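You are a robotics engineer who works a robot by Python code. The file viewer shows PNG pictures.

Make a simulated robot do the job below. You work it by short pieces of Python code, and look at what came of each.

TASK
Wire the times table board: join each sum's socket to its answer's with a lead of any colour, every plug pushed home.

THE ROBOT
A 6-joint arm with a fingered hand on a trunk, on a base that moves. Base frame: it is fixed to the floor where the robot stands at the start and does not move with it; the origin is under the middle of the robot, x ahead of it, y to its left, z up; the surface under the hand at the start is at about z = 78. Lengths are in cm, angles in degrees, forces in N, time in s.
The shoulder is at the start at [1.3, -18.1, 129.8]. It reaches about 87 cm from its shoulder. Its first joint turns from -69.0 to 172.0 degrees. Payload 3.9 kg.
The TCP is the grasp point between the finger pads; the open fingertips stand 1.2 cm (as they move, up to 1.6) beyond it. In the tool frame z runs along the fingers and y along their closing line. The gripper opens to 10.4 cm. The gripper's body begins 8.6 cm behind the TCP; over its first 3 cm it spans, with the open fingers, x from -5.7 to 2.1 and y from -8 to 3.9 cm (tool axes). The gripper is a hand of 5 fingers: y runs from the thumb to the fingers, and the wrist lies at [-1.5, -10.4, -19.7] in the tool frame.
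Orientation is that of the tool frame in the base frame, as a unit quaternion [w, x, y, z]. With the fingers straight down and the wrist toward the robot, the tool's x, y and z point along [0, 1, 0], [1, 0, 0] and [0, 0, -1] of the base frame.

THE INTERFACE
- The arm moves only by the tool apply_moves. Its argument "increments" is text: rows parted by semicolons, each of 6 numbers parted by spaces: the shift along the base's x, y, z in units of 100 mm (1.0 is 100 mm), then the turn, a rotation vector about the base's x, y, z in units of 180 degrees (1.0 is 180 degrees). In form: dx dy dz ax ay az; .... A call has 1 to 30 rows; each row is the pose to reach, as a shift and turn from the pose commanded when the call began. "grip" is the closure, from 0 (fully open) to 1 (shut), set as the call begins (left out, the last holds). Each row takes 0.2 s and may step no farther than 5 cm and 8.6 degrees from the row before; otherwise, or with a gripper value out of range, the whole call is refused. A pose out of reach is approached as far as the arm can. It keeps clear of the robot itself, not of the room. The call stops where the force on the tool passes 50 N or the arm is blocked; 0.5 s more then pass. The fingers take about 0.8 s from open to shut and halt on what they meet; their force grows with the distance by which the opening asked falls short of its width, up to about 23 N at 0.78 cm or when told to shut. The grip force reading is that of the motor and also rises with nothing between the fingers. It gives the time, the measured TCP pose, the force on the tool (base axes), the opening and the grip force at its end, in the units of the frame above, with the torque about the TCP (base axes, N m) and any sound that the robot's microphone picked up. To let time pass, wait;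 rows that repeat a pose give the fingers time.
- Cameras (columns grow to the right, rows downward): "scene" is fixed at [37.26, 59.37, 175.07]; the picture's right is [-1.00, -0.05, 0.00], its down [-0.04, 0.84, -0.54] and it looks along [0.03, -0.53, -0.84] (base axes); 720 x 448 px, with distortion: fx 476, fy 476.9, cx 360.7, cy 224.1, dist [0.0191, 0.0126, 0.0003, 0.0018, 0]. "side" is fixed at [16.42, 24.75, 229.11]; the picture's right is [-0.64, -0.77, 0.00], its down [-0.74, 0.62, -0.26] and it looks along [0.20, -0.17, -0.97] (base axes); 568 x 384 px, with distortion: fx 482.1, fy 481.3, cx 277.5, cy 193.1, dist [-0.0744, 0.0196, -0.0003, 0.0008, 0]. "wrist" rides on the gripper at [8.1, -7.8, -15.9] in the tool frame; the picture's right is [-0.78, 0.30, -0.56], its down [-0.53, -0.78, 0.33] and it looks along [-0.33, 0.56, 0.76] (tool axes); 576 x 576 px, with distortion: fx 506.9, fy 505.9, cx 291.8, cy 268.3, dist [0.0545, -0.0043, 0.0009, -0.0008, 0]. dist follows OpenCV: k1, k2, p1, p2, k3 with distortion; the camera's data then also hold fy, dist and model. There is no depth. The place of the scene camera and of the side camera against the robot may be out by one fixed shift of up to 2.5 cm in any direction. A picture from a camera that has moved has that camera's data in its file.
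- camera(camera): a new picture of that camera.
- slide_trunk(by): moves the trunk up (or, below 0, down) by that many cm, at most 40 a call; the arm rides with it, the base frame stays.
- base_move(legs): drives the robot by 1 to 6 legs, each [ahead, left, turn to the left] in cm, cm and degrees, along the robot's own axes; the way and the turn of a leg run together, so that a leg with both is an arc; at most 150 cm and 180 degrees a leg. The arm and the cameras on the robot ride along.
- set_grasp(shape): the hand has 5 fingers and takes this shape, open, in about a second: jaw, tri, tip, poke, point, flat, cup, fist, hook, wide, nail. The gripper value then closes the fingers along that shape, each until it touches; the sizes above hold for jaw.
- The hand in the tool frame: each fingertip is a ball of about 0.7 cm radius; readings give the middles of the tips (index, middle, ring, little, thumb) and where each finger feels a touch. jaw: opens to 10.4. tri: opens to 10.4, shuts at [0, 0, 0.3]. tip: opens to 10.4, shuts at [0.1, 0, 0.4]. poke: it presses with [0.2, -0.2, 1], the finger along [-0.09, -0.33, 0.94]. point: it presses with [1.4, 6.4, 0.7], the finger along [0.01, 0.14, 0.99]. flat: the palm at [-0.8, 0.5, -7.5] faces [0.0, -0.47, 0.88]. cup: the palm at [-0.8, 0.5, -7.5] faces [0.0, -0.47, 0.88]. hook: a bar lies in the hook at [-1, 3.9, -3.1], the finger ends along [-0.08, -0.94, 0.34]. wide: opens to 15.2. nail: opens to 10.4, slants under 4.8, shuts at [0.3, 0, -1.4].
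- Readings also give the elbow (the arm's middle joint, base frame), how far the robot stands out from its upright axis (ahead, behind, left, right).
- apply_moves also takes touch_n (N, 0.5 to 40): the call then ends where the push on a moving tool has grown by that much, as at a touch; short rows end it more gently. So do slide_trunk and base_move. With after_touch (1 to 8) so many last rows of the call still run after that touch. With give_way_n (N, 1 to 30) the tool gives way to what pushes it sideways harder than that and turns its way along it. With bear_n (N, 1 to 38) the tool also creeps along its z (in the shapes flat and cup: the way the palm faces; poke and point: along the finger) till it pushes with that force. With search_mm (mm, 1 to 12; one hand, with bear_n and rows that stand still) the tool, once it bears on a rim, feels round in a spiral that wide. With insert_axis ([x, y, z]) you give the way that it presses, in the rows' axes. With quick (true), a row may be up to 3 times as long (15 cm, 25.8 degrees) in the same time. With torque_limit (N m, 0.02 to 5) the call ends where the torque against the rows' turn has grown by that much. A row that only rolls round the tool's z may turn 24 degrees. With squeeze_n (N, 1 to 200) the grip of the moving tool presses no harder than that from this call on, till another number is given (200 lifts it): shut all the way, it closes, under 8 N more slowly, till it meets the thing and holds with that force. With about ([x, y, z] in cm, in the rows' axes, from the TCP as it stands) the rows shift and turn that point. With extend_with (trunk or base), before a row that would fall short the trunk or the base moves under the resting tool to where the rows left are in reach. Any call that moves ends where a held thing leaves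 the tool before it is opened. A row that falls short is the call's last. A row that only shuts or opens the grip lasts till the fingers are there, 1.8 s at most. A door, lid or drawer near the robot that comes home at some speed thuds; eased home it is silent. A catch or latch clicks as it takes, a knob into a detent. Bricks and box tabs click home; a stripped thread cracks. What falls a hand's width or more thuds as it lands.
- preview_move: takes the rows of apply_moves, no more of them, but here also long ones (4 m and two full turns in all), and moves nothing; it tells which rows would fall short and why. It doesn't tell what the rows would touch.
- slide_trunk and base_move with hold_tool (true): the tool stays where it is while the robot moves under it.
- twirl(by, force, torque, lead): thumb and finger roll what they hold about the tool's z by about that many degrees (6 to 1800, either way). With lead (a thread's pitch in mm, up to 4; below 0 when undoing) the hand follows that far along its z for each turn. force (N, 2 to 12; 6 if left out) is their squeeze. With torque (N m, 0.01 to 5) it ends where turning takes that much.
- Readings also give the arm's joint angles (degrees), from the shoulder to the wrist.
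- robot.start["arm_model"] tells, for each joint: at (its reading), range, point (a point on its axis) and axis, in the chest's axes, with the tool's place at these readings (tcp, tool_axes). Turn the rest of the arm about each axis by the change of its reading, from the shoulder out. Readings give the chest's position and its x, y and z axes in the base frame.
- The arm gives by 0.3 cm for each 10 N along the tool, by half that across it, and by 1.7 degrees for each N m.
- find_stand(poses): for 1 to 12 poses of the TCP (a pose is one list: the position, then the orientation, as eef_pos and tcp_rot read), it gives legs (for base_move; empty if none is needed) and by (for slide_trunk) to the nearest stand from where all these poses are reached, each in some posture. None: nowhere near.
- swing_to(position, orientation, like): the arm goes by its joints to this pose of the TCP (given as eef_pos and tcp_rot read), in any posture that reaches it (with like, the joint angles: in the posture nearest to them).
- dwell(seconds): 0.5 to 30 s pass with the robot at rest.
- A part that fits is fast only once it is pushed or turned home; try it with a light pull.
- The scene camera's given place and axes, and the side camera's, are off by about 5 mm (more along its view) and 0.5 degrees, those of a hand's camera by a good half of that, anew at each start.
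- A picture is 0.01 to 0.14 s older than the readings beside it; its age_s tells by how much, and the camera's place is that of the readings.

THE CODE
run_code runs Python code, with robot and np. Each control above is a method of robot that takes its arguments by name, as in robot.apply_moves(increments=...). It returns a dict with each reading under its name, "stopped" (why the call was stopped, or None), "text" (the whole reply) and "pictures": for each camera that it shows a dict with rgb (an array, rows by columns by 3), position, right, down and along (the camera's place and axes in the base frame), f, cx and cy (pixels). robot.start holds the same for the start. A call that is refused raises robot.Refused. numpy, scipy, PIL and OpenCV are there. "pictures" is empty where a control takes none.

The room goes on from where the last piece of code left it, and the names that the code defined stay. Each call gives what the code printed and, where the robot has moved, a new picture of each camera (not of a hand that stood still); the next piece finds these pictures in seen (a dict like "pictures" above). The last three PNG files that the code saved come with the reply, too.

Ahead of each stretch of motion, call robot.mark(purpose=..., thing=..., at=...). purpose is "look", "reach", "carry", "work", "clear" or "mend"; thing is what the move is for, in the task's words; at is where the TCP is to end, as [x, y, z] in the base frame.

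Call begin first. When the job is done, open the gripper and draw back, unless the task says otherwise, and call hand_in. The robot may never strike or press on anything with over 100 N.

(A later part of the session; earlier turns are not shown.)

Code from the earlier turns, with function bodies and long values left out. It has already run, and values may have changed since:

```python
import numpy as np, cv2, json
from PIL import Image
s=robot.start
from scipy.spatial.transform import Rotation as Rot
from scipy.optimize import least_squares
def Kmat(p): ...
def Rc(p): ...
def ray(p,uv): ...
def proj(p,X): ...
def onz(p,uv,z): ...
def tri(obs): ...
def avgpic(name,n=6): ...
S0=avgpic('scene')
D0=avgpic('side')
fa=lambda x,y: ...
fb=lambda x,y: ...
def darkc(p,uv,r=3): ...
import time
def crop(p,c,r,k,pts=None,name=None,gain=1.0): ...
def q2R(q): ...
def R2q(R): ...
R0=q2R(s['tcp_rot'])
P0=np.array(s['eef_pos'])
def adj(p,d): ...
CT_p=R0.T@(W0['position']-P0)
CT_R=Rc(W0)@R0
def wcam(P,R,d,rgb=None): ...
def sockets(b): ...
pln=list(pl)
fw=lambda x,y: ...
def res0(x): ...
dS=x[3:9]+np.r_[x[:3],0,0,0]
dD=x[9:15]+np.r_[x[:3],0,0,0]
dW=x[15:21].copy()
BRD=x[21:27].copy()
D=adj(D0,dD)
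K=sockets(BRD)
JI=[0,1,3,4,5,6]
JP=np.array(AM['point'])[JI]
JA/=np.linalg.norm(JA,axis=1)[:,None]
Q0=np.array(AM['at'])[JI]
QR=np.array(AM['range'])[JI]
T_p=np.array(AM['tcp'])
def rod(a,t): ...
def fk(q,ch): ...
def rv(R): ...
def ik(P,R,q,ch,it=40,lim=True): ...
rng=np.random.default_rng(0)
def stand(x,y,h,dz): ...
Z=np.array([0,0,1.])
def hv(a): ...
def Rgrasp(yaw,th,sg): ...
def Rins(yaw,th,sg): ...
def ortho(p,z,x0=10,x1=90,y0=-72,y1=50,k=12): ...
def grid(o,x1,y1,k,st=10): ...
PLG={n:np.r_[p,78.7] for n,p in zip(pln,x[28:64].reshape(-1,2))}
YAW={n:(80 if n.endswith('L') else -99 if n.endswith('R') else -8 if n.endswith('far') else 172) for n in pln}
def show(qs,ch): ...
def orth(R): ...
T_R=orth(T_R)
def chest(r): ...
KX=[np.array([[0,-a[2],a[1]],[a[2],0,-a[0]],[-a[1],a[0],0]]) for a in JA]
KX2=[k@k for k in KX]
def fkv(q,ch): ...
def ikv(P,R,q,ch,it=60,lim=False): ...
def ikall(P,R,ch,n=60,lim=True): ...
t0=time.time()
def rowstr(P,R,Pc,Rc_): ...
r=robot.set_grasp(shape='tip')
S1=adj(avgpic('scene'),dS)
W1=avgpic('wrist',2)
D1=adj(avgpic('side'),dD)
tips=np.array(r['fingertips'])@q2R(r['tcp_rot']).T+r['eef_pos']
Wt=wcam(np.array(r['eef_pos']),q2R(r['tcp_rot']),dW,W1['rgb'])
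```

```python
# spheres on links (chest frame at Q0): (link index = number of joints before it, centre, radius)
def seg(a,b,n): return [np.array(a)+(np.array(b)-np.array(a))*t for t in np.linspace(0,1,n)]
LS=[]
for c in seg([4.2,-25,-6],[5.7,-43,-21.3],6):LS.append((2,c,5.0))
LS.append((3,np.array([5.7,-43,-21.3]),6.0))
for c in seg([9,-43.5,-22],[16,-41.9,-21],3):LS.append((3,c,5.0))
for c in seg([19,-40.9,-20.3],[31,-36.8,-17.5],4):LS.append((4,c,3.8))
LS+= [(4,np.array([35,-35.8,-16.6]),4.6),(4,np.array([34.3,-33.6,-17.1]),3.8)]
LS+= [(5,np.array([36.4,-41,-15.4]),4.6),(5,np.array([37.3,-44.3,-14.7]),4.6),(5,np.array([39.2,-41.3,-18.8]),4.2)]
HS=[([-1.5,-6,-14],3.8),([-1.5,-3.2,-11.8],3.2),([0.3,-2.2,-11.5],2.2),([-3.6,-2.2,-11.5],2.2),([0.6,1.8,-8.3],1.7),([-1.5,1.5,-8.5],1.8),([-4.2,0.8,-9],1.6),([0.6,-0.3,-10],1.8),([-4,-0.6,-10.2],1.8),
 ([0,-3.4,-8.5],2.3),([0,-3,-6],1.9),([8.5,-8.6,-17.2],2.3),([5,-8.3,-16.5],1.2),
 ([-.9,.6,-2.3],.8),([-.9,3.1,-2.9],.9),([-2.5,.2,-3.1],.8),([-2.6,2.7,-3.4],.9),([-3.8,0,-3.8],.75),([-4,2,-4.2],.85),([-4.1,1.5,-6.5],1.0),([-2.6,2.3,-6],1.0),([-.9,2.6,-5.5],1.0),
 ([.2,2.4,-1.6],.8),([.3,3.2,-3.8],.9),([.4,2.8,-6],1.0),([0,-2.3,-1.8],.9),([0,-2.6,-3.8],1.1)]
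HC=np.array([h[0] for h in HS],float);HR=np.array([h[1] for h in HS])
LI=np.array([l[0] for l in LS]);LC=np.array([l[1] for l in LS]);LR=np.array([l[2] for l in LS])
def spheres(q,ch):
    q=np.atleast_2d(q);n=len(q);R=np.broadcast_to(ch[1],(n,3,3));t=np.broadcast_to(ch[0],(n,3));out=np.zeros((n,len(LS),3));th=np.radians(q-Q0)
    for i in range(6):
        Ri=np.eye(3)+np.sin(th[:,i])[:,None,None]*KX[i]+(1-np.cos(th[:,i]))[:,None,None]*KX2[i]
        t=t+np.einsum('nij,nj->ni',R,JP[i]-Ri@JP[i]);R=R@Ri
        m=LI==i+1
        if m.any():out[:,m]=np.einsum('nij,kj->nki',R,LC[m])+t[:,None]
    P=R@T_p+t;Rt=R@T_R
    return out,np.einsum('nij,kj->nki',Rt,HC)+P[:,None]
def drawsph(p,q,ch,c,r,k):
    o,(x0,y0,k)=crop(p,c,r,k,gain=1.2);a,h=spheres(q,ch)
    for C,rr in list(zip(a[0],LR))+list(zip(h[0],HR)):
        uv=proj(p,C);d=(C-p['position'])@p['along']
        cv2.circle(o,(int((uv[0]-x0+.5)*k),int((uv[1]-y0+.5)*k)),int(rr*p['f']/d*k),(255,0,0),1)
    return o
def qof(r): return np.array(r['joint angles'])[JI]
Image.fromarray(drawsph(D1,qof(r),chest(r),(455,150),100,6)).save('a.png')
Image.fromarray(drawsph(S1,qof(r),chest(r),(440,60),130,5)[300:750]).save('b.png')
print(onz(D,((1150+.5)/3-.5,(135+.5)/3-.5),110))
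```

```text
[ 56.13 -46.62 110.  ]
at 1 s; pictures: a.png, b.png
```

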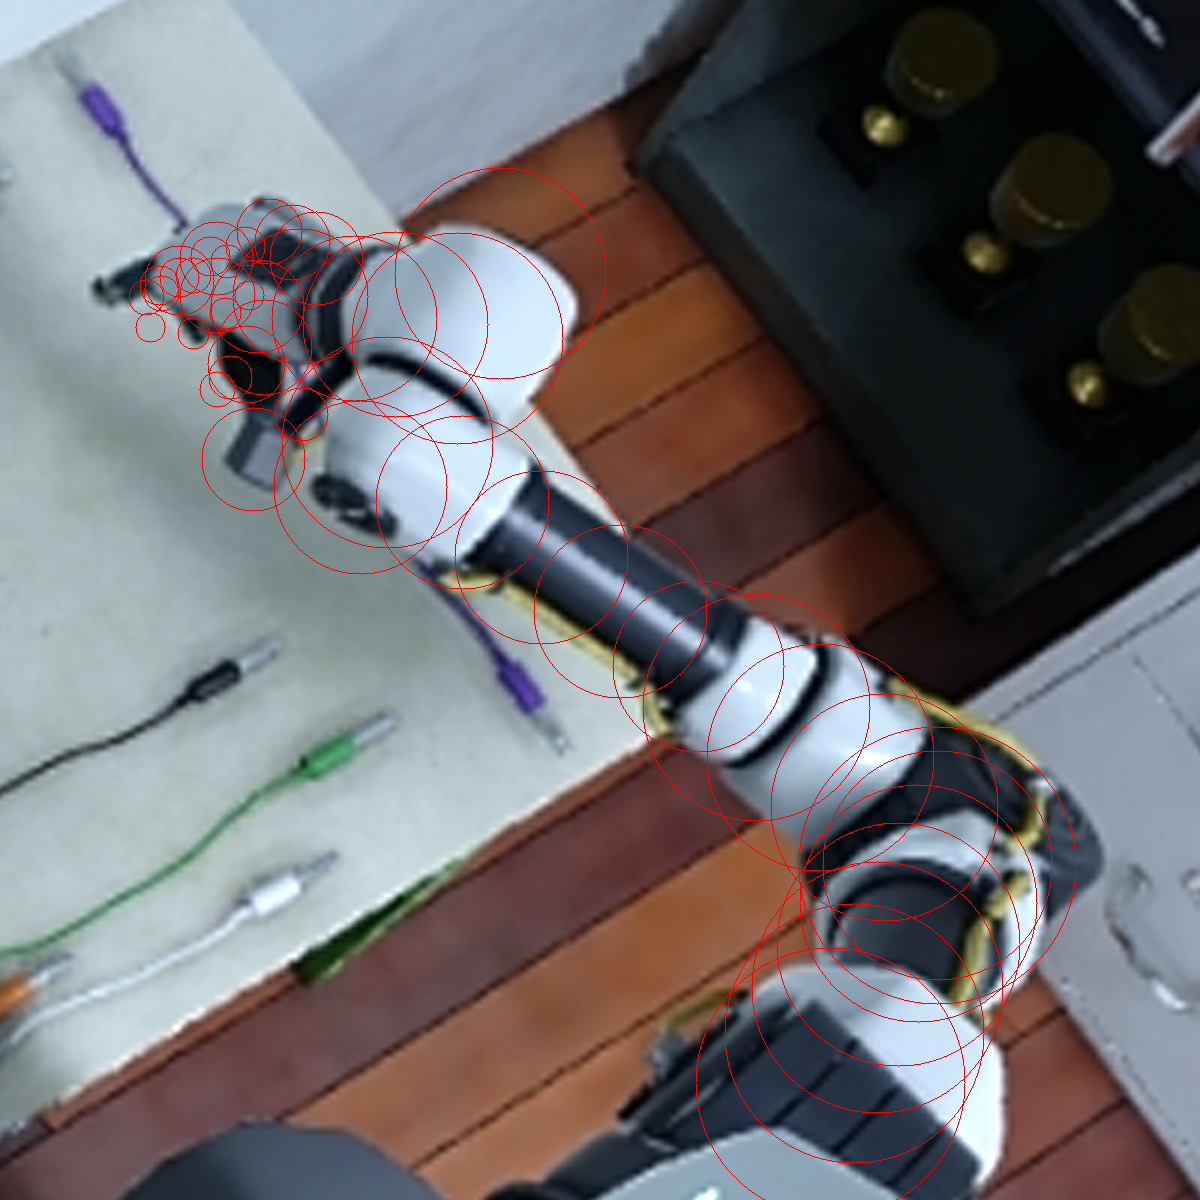

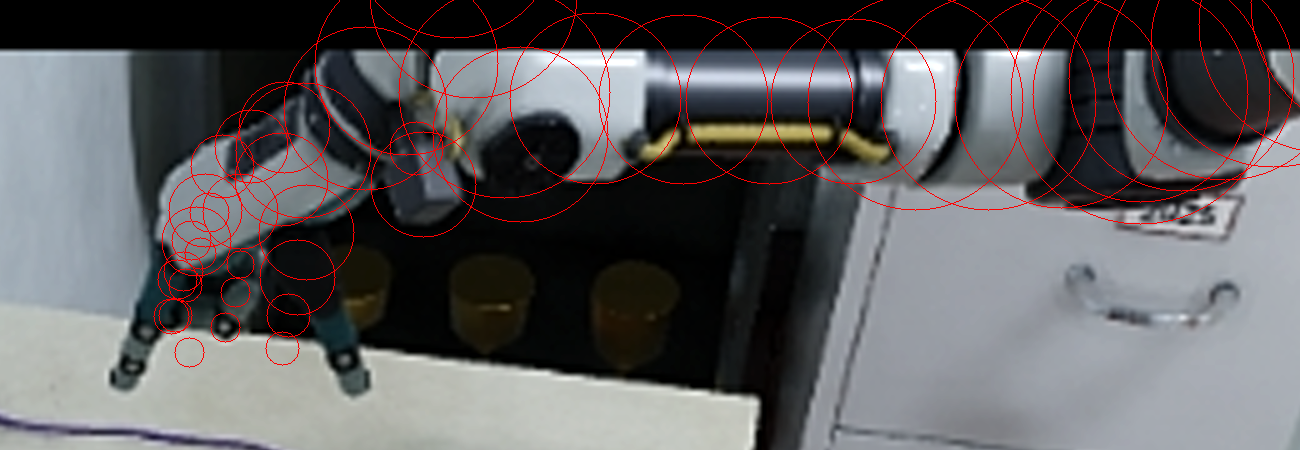

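```python
HS+=[([-.9,2.4,-9],1.6),([-1.5,-.5,-12],2.2)]
HC=np.array([h[0] for h in HS],float);HR=np.array([h[1] for h in HS])
NW=hv(-8.7);TW=hv(81.3);ZT=78.05
def sdbox(p,lo,hi,rr=0):
    c=(np.array(lo)+hi)/2;h=(np.array(hi)-lo)/2;d=np.abs(p-c)-h
    if rr:
        e=d[...,:2]+rr;d2=np.linalg.norm(np.maximum(e,0),axis=-1)+np.minimum(e.max(-1),0)-rr;d=np.stack([d2,d[...,2]],-1)
    return np.linalg.norm(np.maximum(d,0),axis=-1)+np.minimum(d.max(-1),0)
def room_sd(C):
    w=np.stack([C@NW,C@TW,C[...,2]],-1)
    b=np.stack([(C-np.r_[BRD[:2],0])@hv(BRD[3]),(C-np.r_[BRD[:2],0])@hv(BRD[3]+90),C[...,2]],-1)
    return np.stack([sdbox(w,[22.7,-56,70],[76,52,ZT]),76.3-w[...,0],sdbox(w,[62,-38,109.7],[80,-.8,170]),sdbox(b,[-12.3,-25.2,70],[10.4,25.2,BRD[2]])],-1)
def clear(q,ch):
    a,h=spheres(q,ch)
    ra=(room_sd(a)-LR[:,None]).min(1);rh=(room_sd(h)-HR[:,None]).min(1)
    C=np.concatenate([a,h],1);rr=np.r_[LR,HR];c=(C-ch[0])@ch[1]
    sd=np.minimum(sdbox(c,[-18,-15.5,-130],[17.8,15.5,-19.5],7),sdbox(c,[-12,-11,-20],[12,11,30],4))-rr
    return ra,rh,sd[:,1:].min(1)
def standt(n,t,h,dz):
    c=NW*n+TW*t;return stand(c[0],c[1],h,dz)
SEEDS=np.array([[10,25,80,20,-50,0],[20,20,70,-50,-60,20],[20,20,60,-30,-100,-140],[20,30,70,60,-60,-60],[20,20,70,0,-80,130]],float)
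def solve_many(Ps,Rs,ch,seeds=SEEDS):
    n=len(Ps);k=len(seeds);q=np.tile(seeds,(n,1));q,e=ikv(np.repeat(Ps,k,0),np.repeat(Rs,k,0),q,ch,22);q=(q+180)%360-180
    ra,rh,sd=clear(q,ch);jm=np.minimum(q-QR[:,0],QR[:,1]-q);jm[:,2]=np.minimum(jm[:,2],q[:,2]-18)
    sc=np.min([jm.min(1)/5,ra.min(1)/3,sd/1.5,(-q[:,4]-8)/8],0);sc[e>.1]=-9
    sc=sc.reshape(n,k);i=sc.argmax(1);return sc[np.arange(n),i],q.reshape(n,k,6)[np.arange(n),i]
THP,THM=39,50
GP=np.array([PLG[n] for n in pln for sg in(1,-1)]);GR=np.array([Rgrasp(YAW[n],THP if sg>0 else THM,sg) for n in pln for sg in(1,-1)])
t0=time.time();RES={}
for t in (-30,-15,0,15,28,45):
  for h in (-40,-20,0,20,40,60,80):
    for dz in (0,-10,-20,-28):
        st=(1 if t<30 else -5,t,h,dz);RES[st]=solve_many(GP,GR,standt(*st))
print(time.time()-t0)
sts=list(RES);SC=np.array([RES[k][0] for k in sts])
for i,n in enumerate(pln):
    for j in(0,1):
        o=np.argsort(-SC[:,2*i+j])[:4];ra=room_sd(HC@GR[2*i+j].T+GP[2*i+j])-HR[:,None]
        print('%-12s'%n,'PM'[j],'n=%3d'%(SC[:,2*i+j]>1).sum(),'hand',ra.min(0)[[1,3]],[(sts[k][1:],round(SC[k,2*i+j],1)) for k in o])
```

```text
17.64557933807373
purple far   P n= 19 hand [ 6.5  19.52] [((15, 0, -20), np.float64(2.0)), ((0, -20, -20), np.float64(1.9)), ((0, 0, -10), np.float64(1.8)), ((15, 20, -10), np.float64(1.8))]
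purple far   M n= 17 hand [ 6.19 24.51] [((-30, 20, -28), np.float64(2.7)), ((-30, 20, -20), np.float64(2.7)), ((-30, 20, -10), np.float64(2.7)), ((-30, 20, 0), np.float64(2.6))]
purple near  P n=  8 hand [33.87 26.27] [((0, 40, 0), np.float64(2.7)), ((0, 20, 0), np.float64(2.7)), ((-15, 20, 0), np.float64(2.7)), ((-30, 20, 0), np.float64(2.7))]
purple near  M n=  9 hand [26.89 18.12] [((15, 20, 0), np.float64(2.2)), ((-30, 60, 0), np.float64(1.9)), ((28, 0, -28), np.float64(1.9)), ((28, 20, -10), np.float64(1.7))]
pink R       P n=  0 hand [-4.6   9.02] [((-15, 80, -20), np.float64(-3.5)), ((-15, 60, -28), np.float64(-3.6)), ((-30, 80, -20), np.float64(-3.8)), ((-30, -40, 0), np.float64(-9.0))]
pink R       M n=  0 hand [ 2.03 -1.88] [((-30, 80, 0), np.float64(1.0)), ((0, 60, 0), np.float64(0.9)), ((15, 60, 0), np.float64(0.9)), ((-15, 80, 0), np.float64(0.8))]
pink L       P n= 17 hand [-0.67  2.42] [((0, 40, -10), np.float64(1.1)), ((-15, 40, 0), np.float64(1.1)), ((0, 40, 0), np.float64(1.1)), ((-15, 20, -10), np.float64(1.1))]
pink L       M n=  0 hand [-5.63  4.46] [((0, 60, -28), np.float64(-3.6)), ((-15, 60, -28), np.float64(-3.7)), ((0, 80, -28), np.float64(-3.7)), ((-30, -40, 0), np.float64(-9.0))]
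red R        P n=  0 hand [-3.9   1.77] [((28, 60, -28), np.float64(-2.8)), ((15, 60, -20), np.float64(-3.1)), ((-15, 80, -28), np.float64(-3.5)), ((15, 80, -20), np.float64(-3.6))]
red R        M n=  0 hand [ 2.9  -1.91] [((0, 80, 0), np.float64(0.8)), ((28, 60, 0), np.float64(0.6)), ((15, 60, 0), np.float64(0.3)), ((28, 40, -10), np.float64(0.2))]
red L        P n= 13 hand [ 2.92 -1.23] [((28, 40, -10), np.float64(1.1)), ((0, 40, -10), np.float64(1.1)), ((28, 40, 0), np.float64(1.1)), ((15, 40, 0), np.float64(1.1))]
red L        M n=  0 hand [-3.5 -0.7] [((28, 60, -20), np.float64(-2.6)), ((0, 80, -28), np.float64(-2.8)), ((0, 80, -20), np.float64(-2.8)), ((15, 60, -20), np.float64(-2.9))]
blue far     P n=  9 hand [6.14 5.93] [((45, 40, -10), np.float64(2.0)), ((28, 40, -10), np.float64(1.9)), ((45, 40, 0), np.float64(1.9)), ((45, 80, 0), np.float64(1.5))]
blue far     M n=  8 hand [ 5.84 -1.91] [((28, 80, 0), np.float64(1.1)), ((45, 40, -10), np.float64(1.1)), ((28, 40, 0), np.float64(1.1)), ((45, 20, -10), np.float64(1.1))]
blue near    P n= 17 hand [33.78  4.16] [((0, 80, -28), np.float64(1.4)), ((0, 80, -10), np.float64(1.3)), ((15, 60, -10), np.float64(1.2)), ((28, 60, -10), np.float64(1.2))]
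blue near    M n=  1 hand [26.79  8.87] [((45, 80, 0), np.float64(2.7)), ((45, 60, -10), np.float64(-0.1)), ((28, 80, -10), np.float64(-0.2)), ((28, 80, 0), np.float64(-0.9))]
black R      P n=  5 hand [27.87  3.7 ] [((28, 40, 0), np.float64(1.4)), ((15, 40, 0), np.float64(1.4)), ((-15, 60, 0), np.float64(1.4)), ((-30, 80, 0), np.float64(1.3))]
black R      M n= 16 hand [34.68  6.25] [((45, -20, -20), np.float64(2.4)), ((45, -40, -28), np.float64(2.3)), ((45, -20, -10), np.float64(1.8)), ((15, 20, 0), np.float64(1.8))]
black L      P n= 14 hand [34.7   0.13] [((28, 0, -10), np.float64(2.7)), ((45, -20, -28), np.float64(2.7)), ((28, 0, 0), np.float64(2.7)), ((45, -20, -20), np.float64(2.7))]
black L      M n=  1 hand [28.28 -1.91] [((28, 40, 0), np.float64(1.1)), ((-30, 60, -10), np.float64(0.9)), ((-30, 80, -10), np.float64(0.9)), ((-15, 60, -10), np.float64(0.9))]
green R      P n=  4 hand [34.68  6.9 ] [((0, 40, 0), np.float64(2.1)), ((-15, 60, 0), np.float64(1.9)), ((-30, 80, 0), np.float64(1.6)), ((28, 20, 0), np.float64(1.3))]
green R      M n= 19 hand [41.49 12.15] [((28, 0, 0), np.float64(2.7)), ((45, -40, -28), np.float64(2.7)), ((45, -40, -20), np.float64(2.7)), ((45, -20, -20), np.float64(2.3))]
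green L      P n= 12 hand [41.32  6.52] [((45, -20, -28), np.float64(2.7)), ((28, -20, -10), np.float64(2.7)), ((45, -20, -20), np.float64(2.7)), ((45, -20, -10), np.float64(2.7))]
green L      M n=  3 hand [34.89 -0.96] [((45, 40, 0), np.float64(1.2)), ((45, 20, -10), np.float64(1.2)), ((-30, 80, -10), np.float64(1.1)), ((-30, 60, -10), np.float64(0.9))]
white R      P n=  3 hand [39.45  6.29] [((28, 20, 0), np.float64(1.9)), ((-30, 80, 0), np.float64(1.2)), ((-30, 80, -10), np.float64(1.1)), ((-15, 80, 0), np.float64(0.7))]
white R      M n= 11 hand [46.26 11.42] [((15, 0, 0), np.float64(2.9)), ((45, -40, -20), np.float64(2.9)), ((45, -40, -28), np.float64(2.9)), ((28, 0, 0), np.float64(2.9))]
white L      P n=  5 hand [46.21 11.89] [((45, -20, -10), np.float64(3.0)), ((45, -20, 0), np.float64(3.0)), ((45, -40, -28), np.float64(2.1)), ((28, 0, 0), np.float64(1.5))]
white L      M n= 13 hand [39.78  4.37] [((45, 20, 0), np.float64(1.7)), ((-30, 80, -10), np.float64(1.2)), ((15, 40, 0), np.float64(1.2)), ((15, 20, 0), np.float64(1.1))]
yellow R     P n=  7 hand [31.75  2.24] [((45, 40, 0), np.float64(1.1)), ((28, 40, 0), np.float64(1.1)), ((15, 60, 0), np.float64(1.1)), ((0, 80, 0), np.float64(1.1))]
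yellow R     M n=  9 hand [38.56  3.22] [((45, 20, 0), np.float64(2.4)), ((45, -20, -20), np.float64(1.8)), ((28, 20, 0), np.float64(1.7)), ((28, 20, -10), np.float64(1.6))]
yellow L     P n=  3 hand [37.16  4.26] [((45, 20, -10), np.float64(2.0)), ((45, 20, 0), np.float64(1.7)), ((28, 60, 0), np.float64(1.4)), ((45, 0, -10), np.float64(1.0))]
yellow L     M n=  0 hand [30.74 -1.91] [((-15, 80, -10), np.float64(1.0)), ((0, 60, -10), np.float64(0.9)), ((-30, 60, -28), np.float64(0.9)), ((-15, 60, -10), np.float64(0.9))]
orange R     P n=  7 hand [36.7   4.79] [((45, 20, 0), np.float64(1.5)), ((28, 20, -10), np.float64(1.5)), ((-15, 80, 0), np.float64(1.1)), ((0, 60, -10), np.float64(1.1))]
orange R     M n=  8 hand [43.5   7.82] [((45, 0, 0), np.float64(2.7)), ((28, 20, 0), np.float64(2.2)), ((28, 0, -10), np.float64(2.1)), ((28, 0, 0), np.float64(2.0))]
orange L     P n=  2 hand [43.63 10.37] [((45, 0, 0), np.float64(2.8)), ((45, 0, -10), np.float64(2.1)), ((45, 20, 0), np.float64(-0.1)), ((28, 60, 0), np.float64(-1.0))]
orange L     M n=  3 hand [37.2   2.85] [((-15, 80, -28), np.float64(1.6)), ((45, 40, 0), np.float64(1.5)), ((-15, 80, -10), np.float64(1.1)), ((0, 60, -10), np.float64(1.0))]
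at 1 s; pictures: none, as the robot has not moved
```

```python
TIPC=np.array([0.06,0,0.35])
def Pfor(c,R): return c-R@TIPC
grp=[('black L',1),('green L',1),('white L',1),('black R',-1),('green R',-1),('white R',-1)]
Ps=[];Rs=[];lab=[]
for n,sg in grp:
    R=Rgrasp(YAW[n],THP if sg>0 else THM,sg)
    for up in (0,8):Ps.append(Pfor(PLG[n]+Z*up,R));Rs.append(R);lab.append(n)
HP=[-100,-80,-60,-40,-20];HM=[-20,0,20,40,60]
for i in (4,8):
    for h in HP:R=Rins(h,THP,1);Ps.append(Pfor(K[i]+Z*3,R));Rs.append(R);lab.append((i,h))
for i in (13,17):
    for h in HM:R=Rins(h,THM,-1);Ps.append(Pfor(K[i]+Z*3,R));Rs.append(R);lab.append((i,h))
Ps=np.array(Ps);Rs=np.array(Rs);out=[]
t0=time.time()
for n_,t in ((1,20),(1,27),(-4,27),(-4,34),(-4,41),(-4,48)):
  for h in (-25,-15,-5,5,15):
    for dz in (5,0,-5,-10,-15,-20):
        sc,q=solve_many(Ps,Rs,standt(n_,t,h,dz));g=sc[:12].reshape(6,2).min(1);ii=sc[12:].reshape(4,5)
        out.append((min(g.min(),ii.max(1).min()),(n_,t,h,dz),g,ii,q))
out.sort(key=lambda a:-a[0]);print(time.time()-t0)
for o in out[:12]:print(round(o[0],2),o[1],o[2],'\n',o[3].ravel())
print(out[0][4].round())
```

```text
15.51784896850586
2.47 (-4, 48, -25, -15) [2.78 2.78 3.07 2.47 2.77 2.47] 
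 [ 0.86  0.39  0.56  2.4   3.33 -9.    3.48  3.48 -9.   -9.   -2.88 -2.69 -0.54  1.76  3.55  2.77  3.22  3.98  3.87 -9.  ]
1.56 (-4, 41, -25, -15) [2.78 2.78 1.57 2.55 2.46 2.38] 
 [-0.25 -0.71 -1.28  0.06  2.64  2.57  3.24  3.48  3.41 -9.   -3.38 -4.03 -3.86 -0.92  1.56  1.35  2.28  3.45  3.88  3.87]
1.45 (-4, 27, 5, 5) [2.78 1.45 2.06 1.55 2.76 2.11] 
 [-0.96 -2.05 -1.61  0.11  2.52  2.    2.16  1.67  1.73  3.51 -5.9  -4.52 -1.98  0.46  2.81  2.34  3.86  3.23  1.19  1.52]
1.3 (-4, 41, -15, -5) [2.78 2.78 2.23 1.63 1.3  2.37] 
 [-0.14 -1.93 -1.38  0.67  2.85  2.22  3.01  3.48  3.34 -9.   -4.6  -4.36 -1.36  1.27  3.28  2.27  3.77  3.98  3.88  3.87]
1.29 (-4, 48, -25, -20) [2.78 2.78 1.29 2.64 2.77 2.44] 
 [ 0.9   0.82  1.31  1.88  2.88  1.09  3.48  3.48 -9.   -9.   -1.92 -1.99  0.03  2.03  2.59  1.9   2.4   3.3   3.87 -9.  ]
1.13 (-4, 41, -25, -10) [2.72 2.78 2.57 2.47 2.48 2.38] 
 [-0.11 -1.21 -1.87 -0.41  2.32  1.22  3.16  3.48  3.33 -9.   -4.11 -4.98 -4.19 -1.29  1.13  0.93  1.83  3.53  3.88  3.87]
0.85 (-4, 41, -25, -20) [2.78 2.78 0.85 2.18 2.45 2.37] 
 [-0.23 -0.6  -0.37  0.82  2.03  2.7   2.35  2.61  3.47 -9.   -2.41 -2.83 -3.14 -0.36  1.9   1.31  1.79  2.63  3.48  3.87]
0.85 (-4, 41, -25, -5) [2.23 2.78 3.07 1.1  1.52 2.38] 
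 [ 0.28 -1.39 -2.12 -0.57  2.27 -9.    1.99  3.45 -9.   -9.   -4.54 -5.51 -4.23 -1.48  0.85  0.7   1.5   3.11  3.87 -9.  ]
0.82 (-4, 34, -15, -5) [2.78 2.78 1.64 1.64 1.65 2.81] 
 [-0.54 -2.9  -3.65 -1.76  0.83  2.1   1.51  2.59  3.47  3.51 -5.98 -7.32 -6.22 -2.09  0.82  0.28  1.87  3.95  3.88  3.87]
0.57 (-4, 34, -15, 0) [2.32 2.78 2.65 1.44 1.33 2.59] 
 [ 0.19 -2.94 -3.5  -1.74  0.77  2.03  1.53  2.38  3.39 -9.   -6.17 -7.68 -5.84 -2.2   0.57  0.13  1.5   3.29  3.88  3.87]
0.47 (-4, 34, -5, 5) [2.78 2.5  3.07 0.62 0.47 2.3 ] 
 [-0.09 -1.82 -1.64  0.15  2.32  1.99  1.64  1.72  3.27 -9.   -5.39 -4.16 -1.61  0.65  2.77  2.05  3.53  2.7   2.34  3.87]
0.38 (-4, 27, -5, 0) [2.23 2.78 1.1  1.31 2.16 3.03] 
 [-1.13 -3.75 -4.02 -2.23  0.38  0.99  1.03  2.4   3.48  3.52 -7.06 -8.55 -6.31 -2.63  0.63  0.31  2.    3.98  3.4   3.83]
[[  19.   31.   92.   71.  -78.    3.]
 [  23.   35.  100.   75.  -82.   13.]
 [   8.   46.   98.   86.  -69.    1.]
 [  10.   55.  106.   92.  -69.   11.]
 [ -10.   53.  118.   83.  -55.   13.]
 [ -12.   75.  126.   95.  -41.   22.]
 [  45.   30.   38.   10.  -28.  -50.]
 [  44.   33.   53.   12.  -42.  -49.]
 [  34.   39.   49.   22.  -31.  -52.]
 [  33.   43.   62.   23.  -43.  -48.]
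 [   7.   45.   80.   12.  -37.  -24.]
 [   6.   55.   90.   19.  -46.  -20.]
 [  49.  -14.   45.  -54.  -52.   -9.]
 [  42.  -11.   64.  -27.  -49.  -43.]
 [  39.   -5.   75.    4.  -55.  -73.]
 [  41.    4.   75.   33.  -63.  -95.]
 [  49.   11.   62.   55.  -74. -116.]
 [  73.    7.   -2.  -56.  -23.    4.]
 [  57.   11.   39.    2.  -36.  -60.]
 [  58.   18.   41.   37.  -45.  -96.]
 [  77.   23.    8.   61.  -55. -137.]
 [  73.   25.   17.   66.  -74. -146.]
 [  30.  -14.   83.  -50.  -74.   99.]
 [  26.   -8.   93.  -28.  -70.   77.]
 [  26.    2.   97.   -2.  -70.   59.]
 [  28.   12.   95.   24.  -72.   42.]
 [  35.   18.   84.   47.  -76.   21.]
 [  39.   13.   68.  -23.  -66.   96.]
 [  36.   20.   73.    1.  -60.   75.]
 [  38.   28.   70.   28.  -57.   49.]
 [  49.   31.   53.   51.  -62.   16.]
 [  77.   30.    7.   57.  -69.  -25.]]
at 1 s; pictures: none, as the robot has not moved
```

```python
SEEDS=np.array([[10,25,80,20,-50,0],[20,20,70,-50,-60,20],[20,20,60,-30,-100,-140],[20,30,70,60,-60,-60],[20,20,70,0,-80,130],[20,30,70,100,-90,20]],float)
def search(items,stands,top=8,verbose=True):
    # items: list of (label,[ (P,R) ...all needed ]) grouped by key -> best alternative per key
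    Ps=np.array([p for it in items for p,R in it[2]]);Rs=np.array([R for it in items for p,R in it[2]]);out=[]
    for st in stands:
        sc,q=solve_many(Ps,Rs,standt(*st));k=0;best={};al={}
        for key,alt,po in items:
            v=sc[k:k+len(po)].min();al.setdefault(key,[]).append((alt,round(float(v),1)))
            if key not in best or v>best[key][0]:best[key]=(v,alt,q[k])
            k+=len(po)
        out.append((min(b[0] for b in best.values()),st,best,al))
    out.sort(key=lambda a:-a[0])
    if verbose:
      for o in out[:top]:
        print(round(o[0],2),o[1])
        for key,b in o[2].items():print('    ',key,b[1],round(b[0],1),b[2].round(),[a for a,v in o[3][key] if v>1])
    return out
def gi(key,c,yaw,th,sg):
    R=Rgrasp(yaw,th,sg);return (key,('P' if sg>0 else 'M',th),[(Pfor(c,R),R),(Pfor(c+Z*7,R),R)])
def ii(key,k,h,th,sg):
    R=Rins(h,th,sg);return (key,h,[(Pfor(K[k]+Z*1.4,R),R),(Pfor(K[k]+Z*8,R),R)])
items=[gi('near',PLG['purple near'],172,THP,1),gi('far',PLG['purple far'],-8,THP,1)]+[ii('S8',8,h,THP,1) for h in(-80,-60,-40,-20,0,20)]+[ii('A5',14,h,THP,1) for h in(-80,-60,-40,-20,0,20)]
o=search(items,[(1,t,h,dz) for t in(-14,-7,0,7,14) for h in(0,10,20,30,40,50) for dz in(0,-5,-10,-15)],6)
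```

```text
1.34 (1, 0, 20, 0)
     near ('P', 39) 2.8 [ -19.   60.   49.  108. -100.  -98.] [('P', 39)]
     far ('P', 39) 1.3 [ 12.  37.  40. -20. -40. 142.] [('P', 39)]
     S8 20 2.9 [ -13.   54.   96.  109.  -42. -134.] [-40, -20, 0, 20]
     A5 20 2.4 [ -12.   19.  115.   58.  -54. -109.] [20]
-0.48 (1, 0, 10, -5)
     near ('P', 39) 1.5 [ -11.   62.   63.  103. -108.  -86.] [('P', 39)]
     far ('P', 39) 1.6 [ 23.  31.  46. -22. -46. 128.] [('P', 39)]
     S8 0 3.4 [ -5.  35. 111.  62. -47. -95.] [-20, 0, 20]
     A5 20 -0.5 [  -1.    6.  117.   51.  -74. -111.] []
-0.52 (1, 7, 10, -10)
     near ('P', 39) -0.5 [  -3.   66.   48.   98. -118.  -97.] []
     far ('P', 39) 1.6 [ 23.  39.  48. -10. -46. 119.] [('P', 39)]
     S8 -20 3.0 [-15.  44. 119.  34. -37. -54.] [-40, -20, 20]
     A5 20 2.2 [  -6.   30.  126.   67.  -64. -100.] [20]
-0.61 (1, 0, 10, 0)
     near ('P', 39) 0.7 [   3.   52.   46.   85. -111.  -96.] []
     far ('P', 39) 1.1 [ 31.  28.  23. -37. -32. 140.] [('P', 39)]
     S8 0 3.4 [  -4.   30.  103.   65.  -45. -105.] [-20, 0, 20]
     A5 20 -0.6 [  -2.    5.  109.   53.  -69. -119.] []
-1.08 (1, 0, 30, 0)
     near ('P', 39) -1.1 [ -37.   62.   46.  125.  -93. -106.] []
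     far ('P', 39) 1.2 [ -9.  47.  50.  -8. -43. 155.] [('P', 39)]
     S8 -40 2.1 [-27.  29. 106. -30. -35.   5.] [-60, -40]
     A5 20 2.9 [-25.  33. 120.  58. -35. -97.] [0, 20]
-1.29 (1, -7, 20, 0)
     near ('P', 39) -0.3 [-31.  64.  71. 117. -88. -86.] []
     far ('P', 39) 1.3 [ 11.  32.  50. -24. -50. 143.] [('P', 39)]
     S8 0 3.4 [-12.  30. 109.  51. -37. -90.] [-20, 0, 20]
     A5 20 -1.3 [  -5.    3.  111.   45.  -62. -112.] []
at 1 s; pictures: none, as the robot has not moved
```

```python
from scipy.interpolate import BSpline,CubicSpline,PchipInterpolator
ST={'r':r};LOG=[];VIEWS=[]
def upd(rr,quiet=False):
    ST['r']=rr;LOG.append({k:v for k,v in rr.items() if k!='pictures'})
    if not quiet:
        print('t',rr['clock'],'stop',rr['stopped'],'P',rr['eef_pos'],'F',rr['contact_force'],'T',rr['torque'],'w',rr['grip_width'],rr['gripper_force'],'q',qof(rr).round())
        known={'stopped','text','clock','eef_pos','tcp_rot','contact_force','torque','grip_width','gripper_force','shape','fingertips','joint angles','elbow','trunk travel left (down, up)','robot x, y, heading','stands out','chest position','chest axes','pictures'}
        for k in rr:
            if k not in known:print('   ',k,':',rr[k])
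    return rr
def cur(): rr=ST['r'];return np.array(rr['eef_pos'],float),q2R(rr['tcp_rot'])
def curq():
    P,R=cur();q,e=ikv(P[None],R[None],qof(ST['r'])[None],chest(ST['r']));return q[0]
OBST=[]  # extra spheres (centre, radius): standing plugs
def margins(q,ch):
    a,h=spheres(q,ch);ra=(room_sd(a)-LR[:,None]).min(1);rh=(room_sd(h)-HR[:,None]).min(1)
    C=np.concatenate([a,h],1);rr=np.r_[LR,HR];c=(C-ch[0])@ch[1]
    sd=(np.minimum(sdbox(c,[-18,-15.5,-130],[17.8,15.5,-19.5],7),sdbox(c,[-12,-11,-20],[12,11,30],4))-rr)[:,1:].min(1)
    ob=np.full(len(q),50.)
    if OBST:
        oc=np.array([o[0] for o in OBST]);orr=np.array([o[1] for o in OBST]);ob=(np.linalg.norm(C[:,:,None]-oc,axis=-1)-rr[:,None]-orr).min((1,2))
    jm=np.minimum(q-QR[:,0],QR[:,1]-q).min(1)
    return np.c_[ra,rh,sd,ob,jm,-q[:,4],q[:,2]]
MN=['arm-table','arm-wall','arm-cab','arm-board','hand-table','hand-wall','hand-cab','hand-board','self','plugs','joint','-j6','elbow']
MREQ=np.array([3,3,3,5,2,2.5,3,2,3,2,6,14,16.]);MW=np.array([3,3,3,2,2,3,3,2,2,2,.6,.3,.4])
def report(qs,ch):
    m=margins(qs,ch);print(', '.join('%s %.1f'%(n,v) for n,v in zip(MN,m.min(0))))
def goalq(P,R,ch,seed=None):
    sc,q=solve_many(P[None],R[None],ch,SEEDS if seed is None else np.array([seed],float));q,e=ikv(P[None],R[None],q,ch);assert e[0]<.05,e;return q[0]
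def plan(q0,q1,ch,via=None,wp=1.0,N=36,nc=7):
    kn=np.r_[[0]*3,np.linspace(0,1,nc-2),[1]*3];ss=np.linspace(0,1,N);Bf=lambda s_:BSpline.design_matrix(s_,kn,3).toarray();B=Bf(ss)
    gre=np.array([kn[i+1:i+4].mean() for i in range(nc)]);C0=q0+np.outer(gre,q1-q0)
    pe=fkv(np.array([q0,q1]),ch)[0];pts=np.array([pe[0]]+list(via or [])+[pe[1]],float)
    d=np.r_[0,np.cumsum(np.linalg.norm(np.diff(pts,axis=0),axis=1)+1e-3)];ref=PchipInterpolator(d/d[-1],pts)(ss)
    me=margins(np.array([q0,q1]),ch);w0=np.clip(1-ss/.15,0,1)[:,None];w1=w0[::-1]
    req=MREQ-w0*np.maximum(MREQ-me[0],0)-w1*np.maximum(MREQ-me[1],0)
    def F(X):
        n=len(X);C=np.repeat(C0[None],n,0);C[:,1:-1]+=X.reshape(n,nc-2,6);q=(B@C);qf=q.reshape(-1,6)
        p,Rr,_,_=fkv(qf,ch);p=p.reshape(n,N,3);Rr=Rr.reshape(n,N,9);m=margins(qf,ch).reshape(n,N,-1)
        return np.concatenate([(wp*.3*(p-ref)).reshape(n,-1),(np.maximum(req-m,0)*MW).reshape(n,-1),(.25*np.diff(q,axis=1)).reshape(n,-1),(1.0*np.diff(q,2,axis=1)).reshape(n,-1),(12*np.diff(Rr,axis=1)).reshape(n,-1)],1)
    def Jf(x_):
        E=F(x_+np.r_[np.zeros((1,len(x_))),np.eye(len(x_))*.05]);return ((E[1:]-E[0])/.05).T
    f=least_squares(lambda x_:F(x_[None])[0],np.zeros((nc-2)*6),Jf,max_nfev=40,x_scale=10)
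    C=C0.copy();C[1:-1]+=f.x.reshape(-1,6);return Bf(np.linspace(0,1,200))@C
def resample(Ps,Rs,vp=3.6,vr=7.6,ease=(True,True)):
    dp=np.linalg.norm(np.diff(Ps,axis=0),axis=1);dr=np.degrees(Rot.from_matrix(Rs[1:]@Rs[:-1].transpose(0,2,1)).magnitude())
    c=np.r_[0,np.cumsum(np.maximum(np.maximum(dp/vp,dr/vr),1e-6))];L=c[-1]
    n=1
    while True:
        w=np.ones(n)
        for i,v in enumerate((.35,.7)):
            if i<n and ease[0]:w[i]=min(w[i],v)
        for i,v in enumerate((.25,.5,.78)):
            if i<n and ease[1]:w[n-1-i]=min(w[n-1-i],v)
        if w.sum()>=L:break
        n+=1
    u=np.cumsum(w)/w.sum()*L;u[-1]=L
    from scipy.spatial.transform import Slerp
    return np.c_[[np.interp(u,c,Ps[:,i]) for i in range(3)]].T,Slerp(c,Rot.from_matrix(Rs))(u).as_matrix()
def line(Pa,Ra,Pb,Rb,n=30):
    t=np.linspace(0,1,n);w=Rot.from_matrix(Rb@Ra.T).as_rotvec();return Pa+np.outer(t,Pb-Pa),Rot.from_rotvec(np.outer(t,w)).as_matrix()@Ra
def rows(Ps,Rs,ref=None):
    Pc,Rc_=ref or cur();return '; '.join(rowstr(p,R,Pc,Rc_) for p,R in zip(Ps,Rs))
def run(Ps,Rs,**kw):
    n=len(Ps);k=int(np.ceil(n/30));m=int(np.ceil(n/k));ref=cur()
    for i in range(0,n,m):
        rr=upd(robot.apply_moves(increments=rows(Ps[i:i+m],Rs[i:i+m],ref),**kw),quiet=i+m<n and False)
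        if rr['stopped']:break
        ref=(Ps[min(i+m,n)-1],Rs[min(i+m,n)-1])
    return rr
def prev(Ps,Rs):
    idx=np.unique(np.linspace(0,len(Ps)-1,min(30,len(Ps))).round().astype(int));t=robot.preview_move(increments=rows(Ps[idx],Rs[idx]))['text'].split('\n')[0];print(len(Ps),'rows; preview:',t);return t
def standnow():
    x_,y_,h=ST['r']['robot x, y, heading'];c=np.array([x_,y_,0]);return np.array([c@NW,c@TW,h,ST['r']['chest position'][2]-129.7])
def leg_to(n,t,h):
    x_,y_,h0=ST['r']['robot x, y, heading'];d=NW*n+TW*t-[x_,y_,0];return d,h-h0
def look(n=2,tag=''):
    p=avgpic('wrist',n);P,R=cur()
    # pose implied by the picture's own camera data (finer than the rounded readings)
    v={'P':P,'R':R,'rgb':p['rgb'],'pos':np.array(p['position']),'Rc':Rc(p),'tag':tag,'st':standnow(),'tips':np.array(ST['r']['fingertips'])};VIEWS.append(v);return v
def vcam(v,d=None): return wcam(v['P'],v['R'],dW if d is None else d,v['rgb'])
VIEWS.append({'P':np.array(r['eef_pos']),'R':q2R(r['tcp_rot']),'rgb':W1['rgb'],'tag':'start','st':standnow(),'tips':np.array(r['fingertips'])})
report(np.array([qof(r)]),standt(1,0,20,0));report(np.array([qof(r)]),standt(1,0,10,0))
robot.mark(purpose='reach',thing='near plug of the purple lead',at=[21.4,-49.4,86])
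rr=upd(robot.base_move(legs=[[0.8,0,20]]));print(rr['text'])
v=look(3,'board right');crop(vcam(v),(288,288),288,2,proj(vcam(v),K),'a.png');
```

```text
arm-table 24.2, arm-wall 18.8, arm-cab 4.5, arm-board 23.4, hand-table 16.8, hand-wall 12.5, hand-cab 2.2, hand-board 12.0, self 11.8, plugs 50.0, joint 29.6, -j6 66.7, elbow 114.4
arm-table 24.5, arm-wall 23.2, arm-cab 8.9, arm-board 25.6, hand-table 16.8, hand-wall 16.2, hand-cab 5.0, hand-board 13.4, self 11.8, plugs 50.0, joint 29.6, -j6 66.7, elbow 114.4
t 2.6 stop None P [56.29, -22.78, 93.92] F [-1.1, 0.6, -0.5] T [0.03, 0.0, -0.03] w 10.4 0.0 q [ -3.  50. 114.  39. -67.  20.]
clock: 2.6
eef_pos: [56.29, -22.78, 93.92]
tcp_rot: [-0.001, 0.573, 0.82, 0.001]
contact_force: [-1.1, 0.6, -0.5]
torque: [0.03, 0.0, -0.03]
grip_width: 10.4
gripper_force: 0.0
shape: tip
fingertips: [[0.03, 5.8, 0.2], [-0.86, -0.41, -4.77], [-2.49, -0.72, -5.46], [-3.58, -0.76, -6.04], [0.05, -6.06, 0.21]]
joint angles: [-3.4, 49.8, 0.0, 114.4, 38.8, -66.7, 20.1]
elbow: [18.58, -39.9, 108.4]
trunk travel left (down, up): [-40.0, 5.7]
robot x, y, heading: [0.51, -0.15, 20.4]
stands out: [50.8, 30.3, 28.4, 51.6]
chest position: [-1.63, -1.38, 129.69]
chest axes: [[0.9381, 0.3462, -0.0096], [-0.3462, 0.9381, 0.004], [0.0103, -0.0004, 0.9999]]
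at 3 s; pictures: scene, wrist, side, a.png
```

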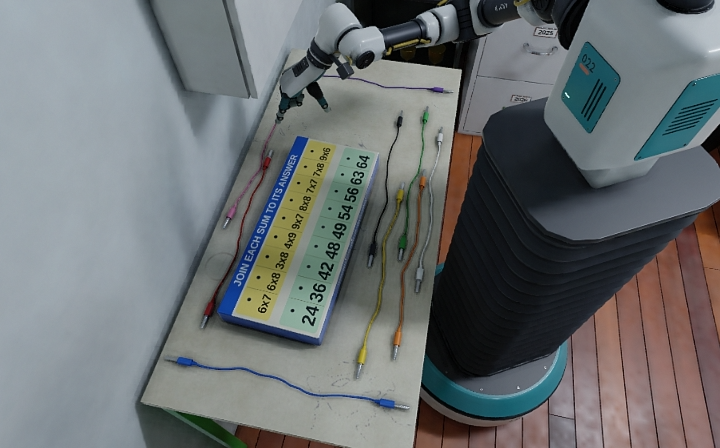

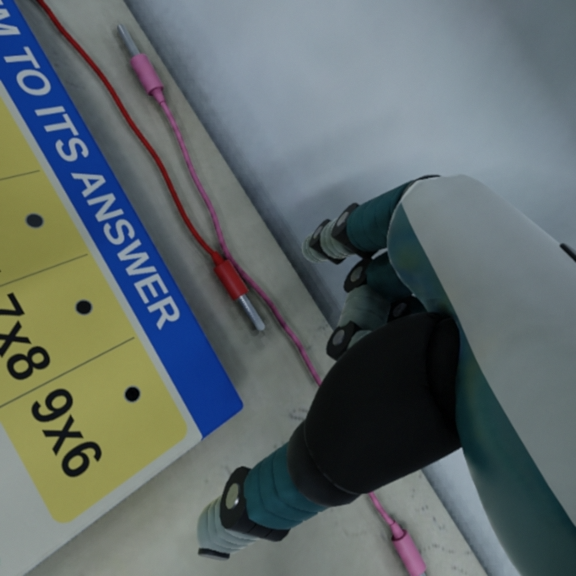

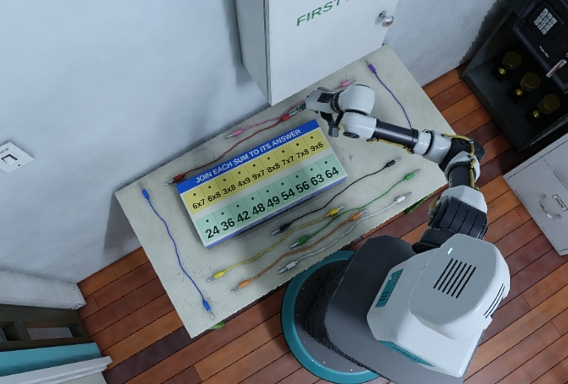

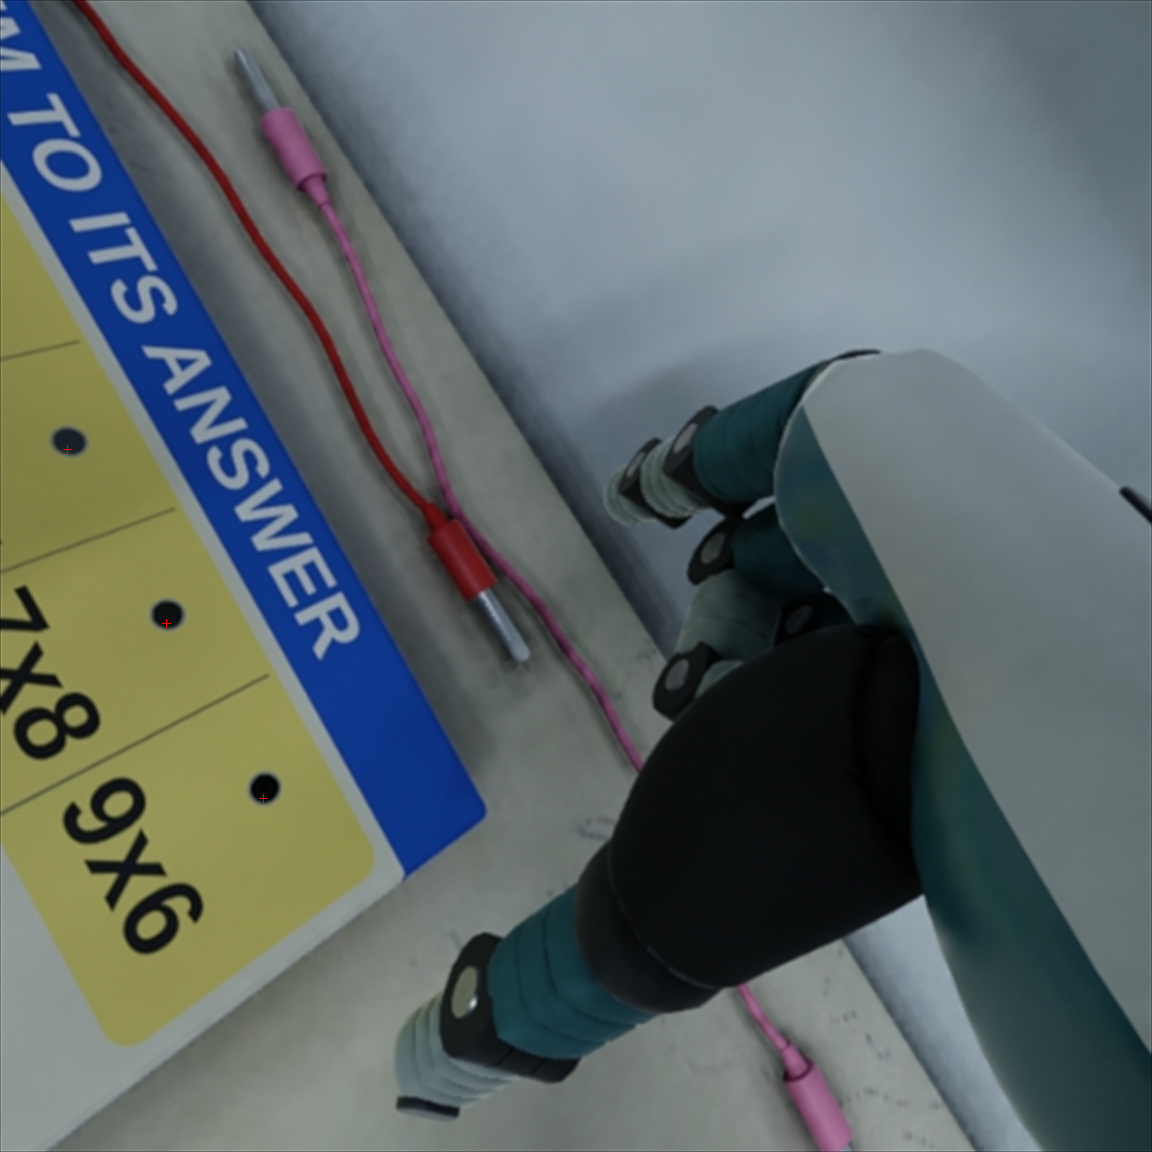

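```python
def vpose(v):
    if 'Rc' in v:
        R=v['Rc'].T@CT_R;R=orth(R);return v['pos']-R@CT_p,R
    return v['P'],v['R']
def vcam(v,d=None):
    P,R=vpose(v);return wcam(P,R,dW if d is None else d,v['rgb'])
print(vpose(v)[0],v['P'],np.degrees(Rot.from_matrix(vpose(v)[1]@v['R'].T).as_rotvec()))
c=vcam(v)
o=ortho(c,78.7,63,71,-27,-15,110);Image.fromarray(grid(np.clip(o*1.4,0,255).astype(np.uint8),71,-15,110,1)).save('a.png')
o=ortho(c,82.85,53,58,-24,-14,130);Image.fromarray(grid(o,58,-14,130,1)).save('b.png')
```

```text
[ 56.2  -22.81  93.85] [ 56.29 -22.78  93.92] [ 0.03 -0.    0.09]
at 3 s; pictures: a.png, b.png
```

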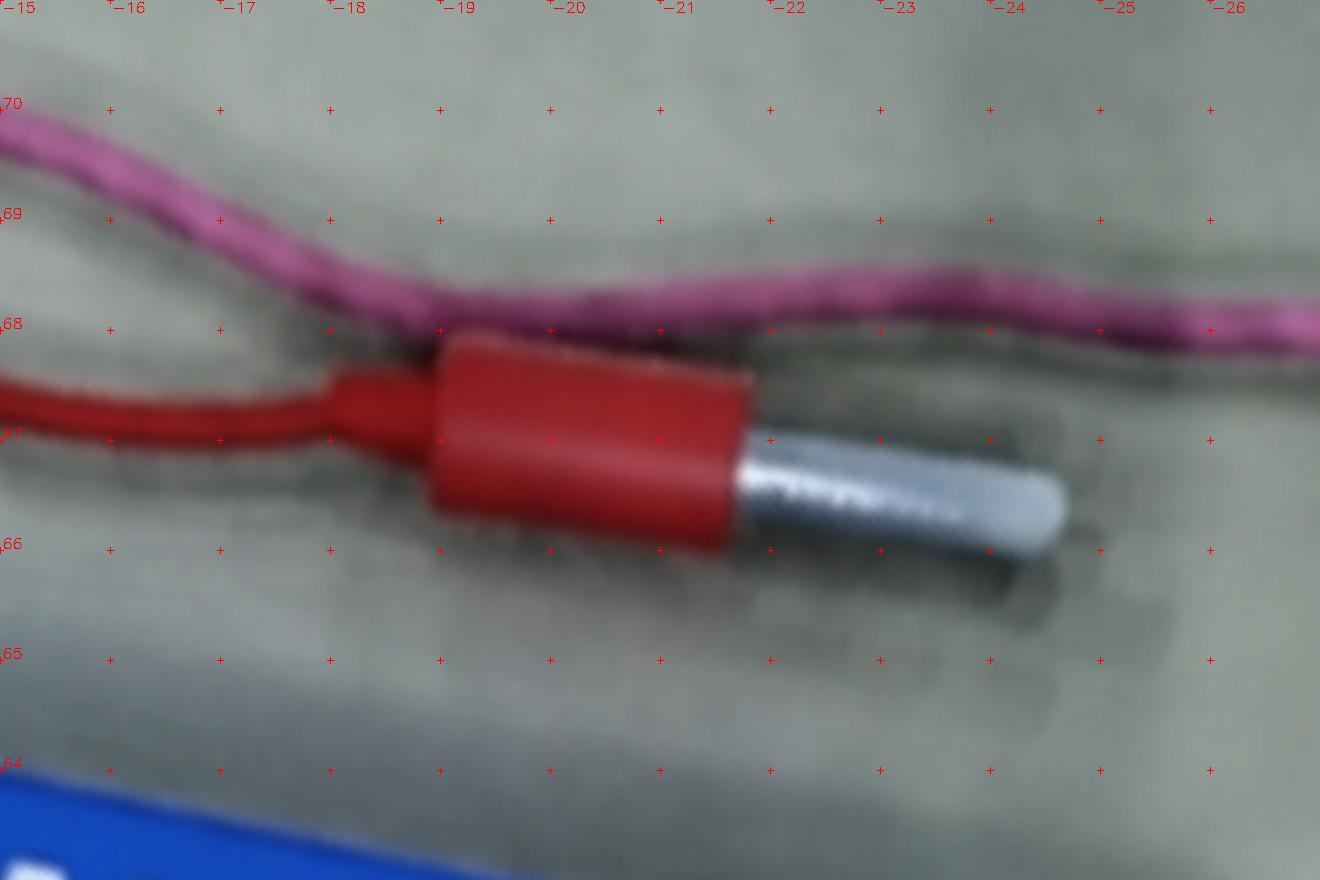

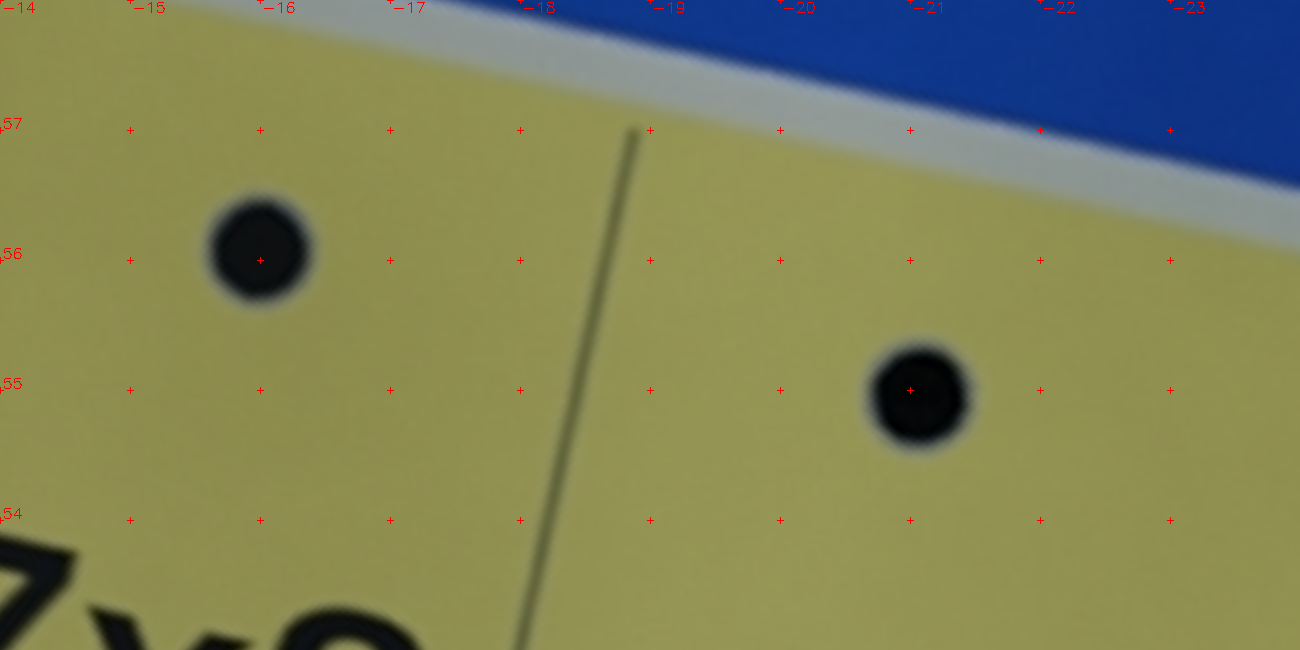

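```python
for rr_ in (s,r,ST['r']):
    if rr_['pictures'].get('wrist') is not None:
        p=rr_['pictures']['wrist'];print(q2R(rr_['tcp_rot']).T@(p['position']-rr_['eef_pos']))
print(q2R(r['tcp_rot']).T@(W1['position']-r['eef_pos']), v['R'].T@(v['pos']-v['P']))
def pathto(P,R,via=None,seed=None,wp=1.0,tail=None,head=None,vp=3.6,vr=7.6,show=True):
    ch=chest(ST['r']);Pa,Ra=cur();q0=curq();pre=None
    if head is not None:
        pre=line(Pa,Ra,Pa+head,Ra);q0=ikv((Pa+head)[None],Ra[None],q0[None],ch)[0][0]
    Pb=P if tail is None else P+tail
    q1=goalq(Pb,R,ch,seed);qs=plan(q0,q1,ch,via,wp);Ps,Rs,_,_=fkv(qs,ch)
    if show:print('q0',q0.round(),'q1',q1.round());report(qs,ch);print(Ps[::25].round(1).tolist())
    if pre is not None:Ps=np.r_[pre[0][:-1],Ps];Rs=np.r_[pre[1][:-1],Rs]
    if tail is not None:
        a,b=line(Pb,R,P,R);Ps=np.r_[Ps,a[1:]];Rs=np.r_[Rs,b[1:]]
    ST['qs']=qs
    return resample(Ps,Rs,vp,vr)
RB=0.66;ZP=ZT+RB
R=Rgrasp(172,THP,1);P=Pfor(PLG['purple near']+Z*4,R)
pa=pathto(P,R,via=[[35,-42,92],[23,-48.5,87]]);prev(*pa);
```

```text
[  8.23  -7.69 -15.9 ]
[  8.22  -7.7  -15.91] [  8.22  -7.8  -15.83]
q0 [ -3.  50. 114.  39. -66.  20.] q1 [-33.  70.  59. 123. -95. -96.]
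arm-table 12.3, arm-wall 17.2, arm-cab 2.9, arm-board 23.1, hand-table 4.7, hand-wall 12.7, hand-cab 2.4, hand-board 10.5, self 11.9, plugs 50.0, joint 20.0, -j6 66.0, elbow 58.9
[[56.3, -22.8, 93.9], [52.4, -27.3, 93.4], [47.8, -31.4, 92.9], [42.7, -34.8, 91.9], [37.8, -38.4, 90.9], [33.6, -42.4, 90.4], [29.6, -45.8, 89.3], [25.0, -48.3, 86.5]]
19 rows; preview: every row is in reach
at 3 s; pictures: scene, wrist, side
```

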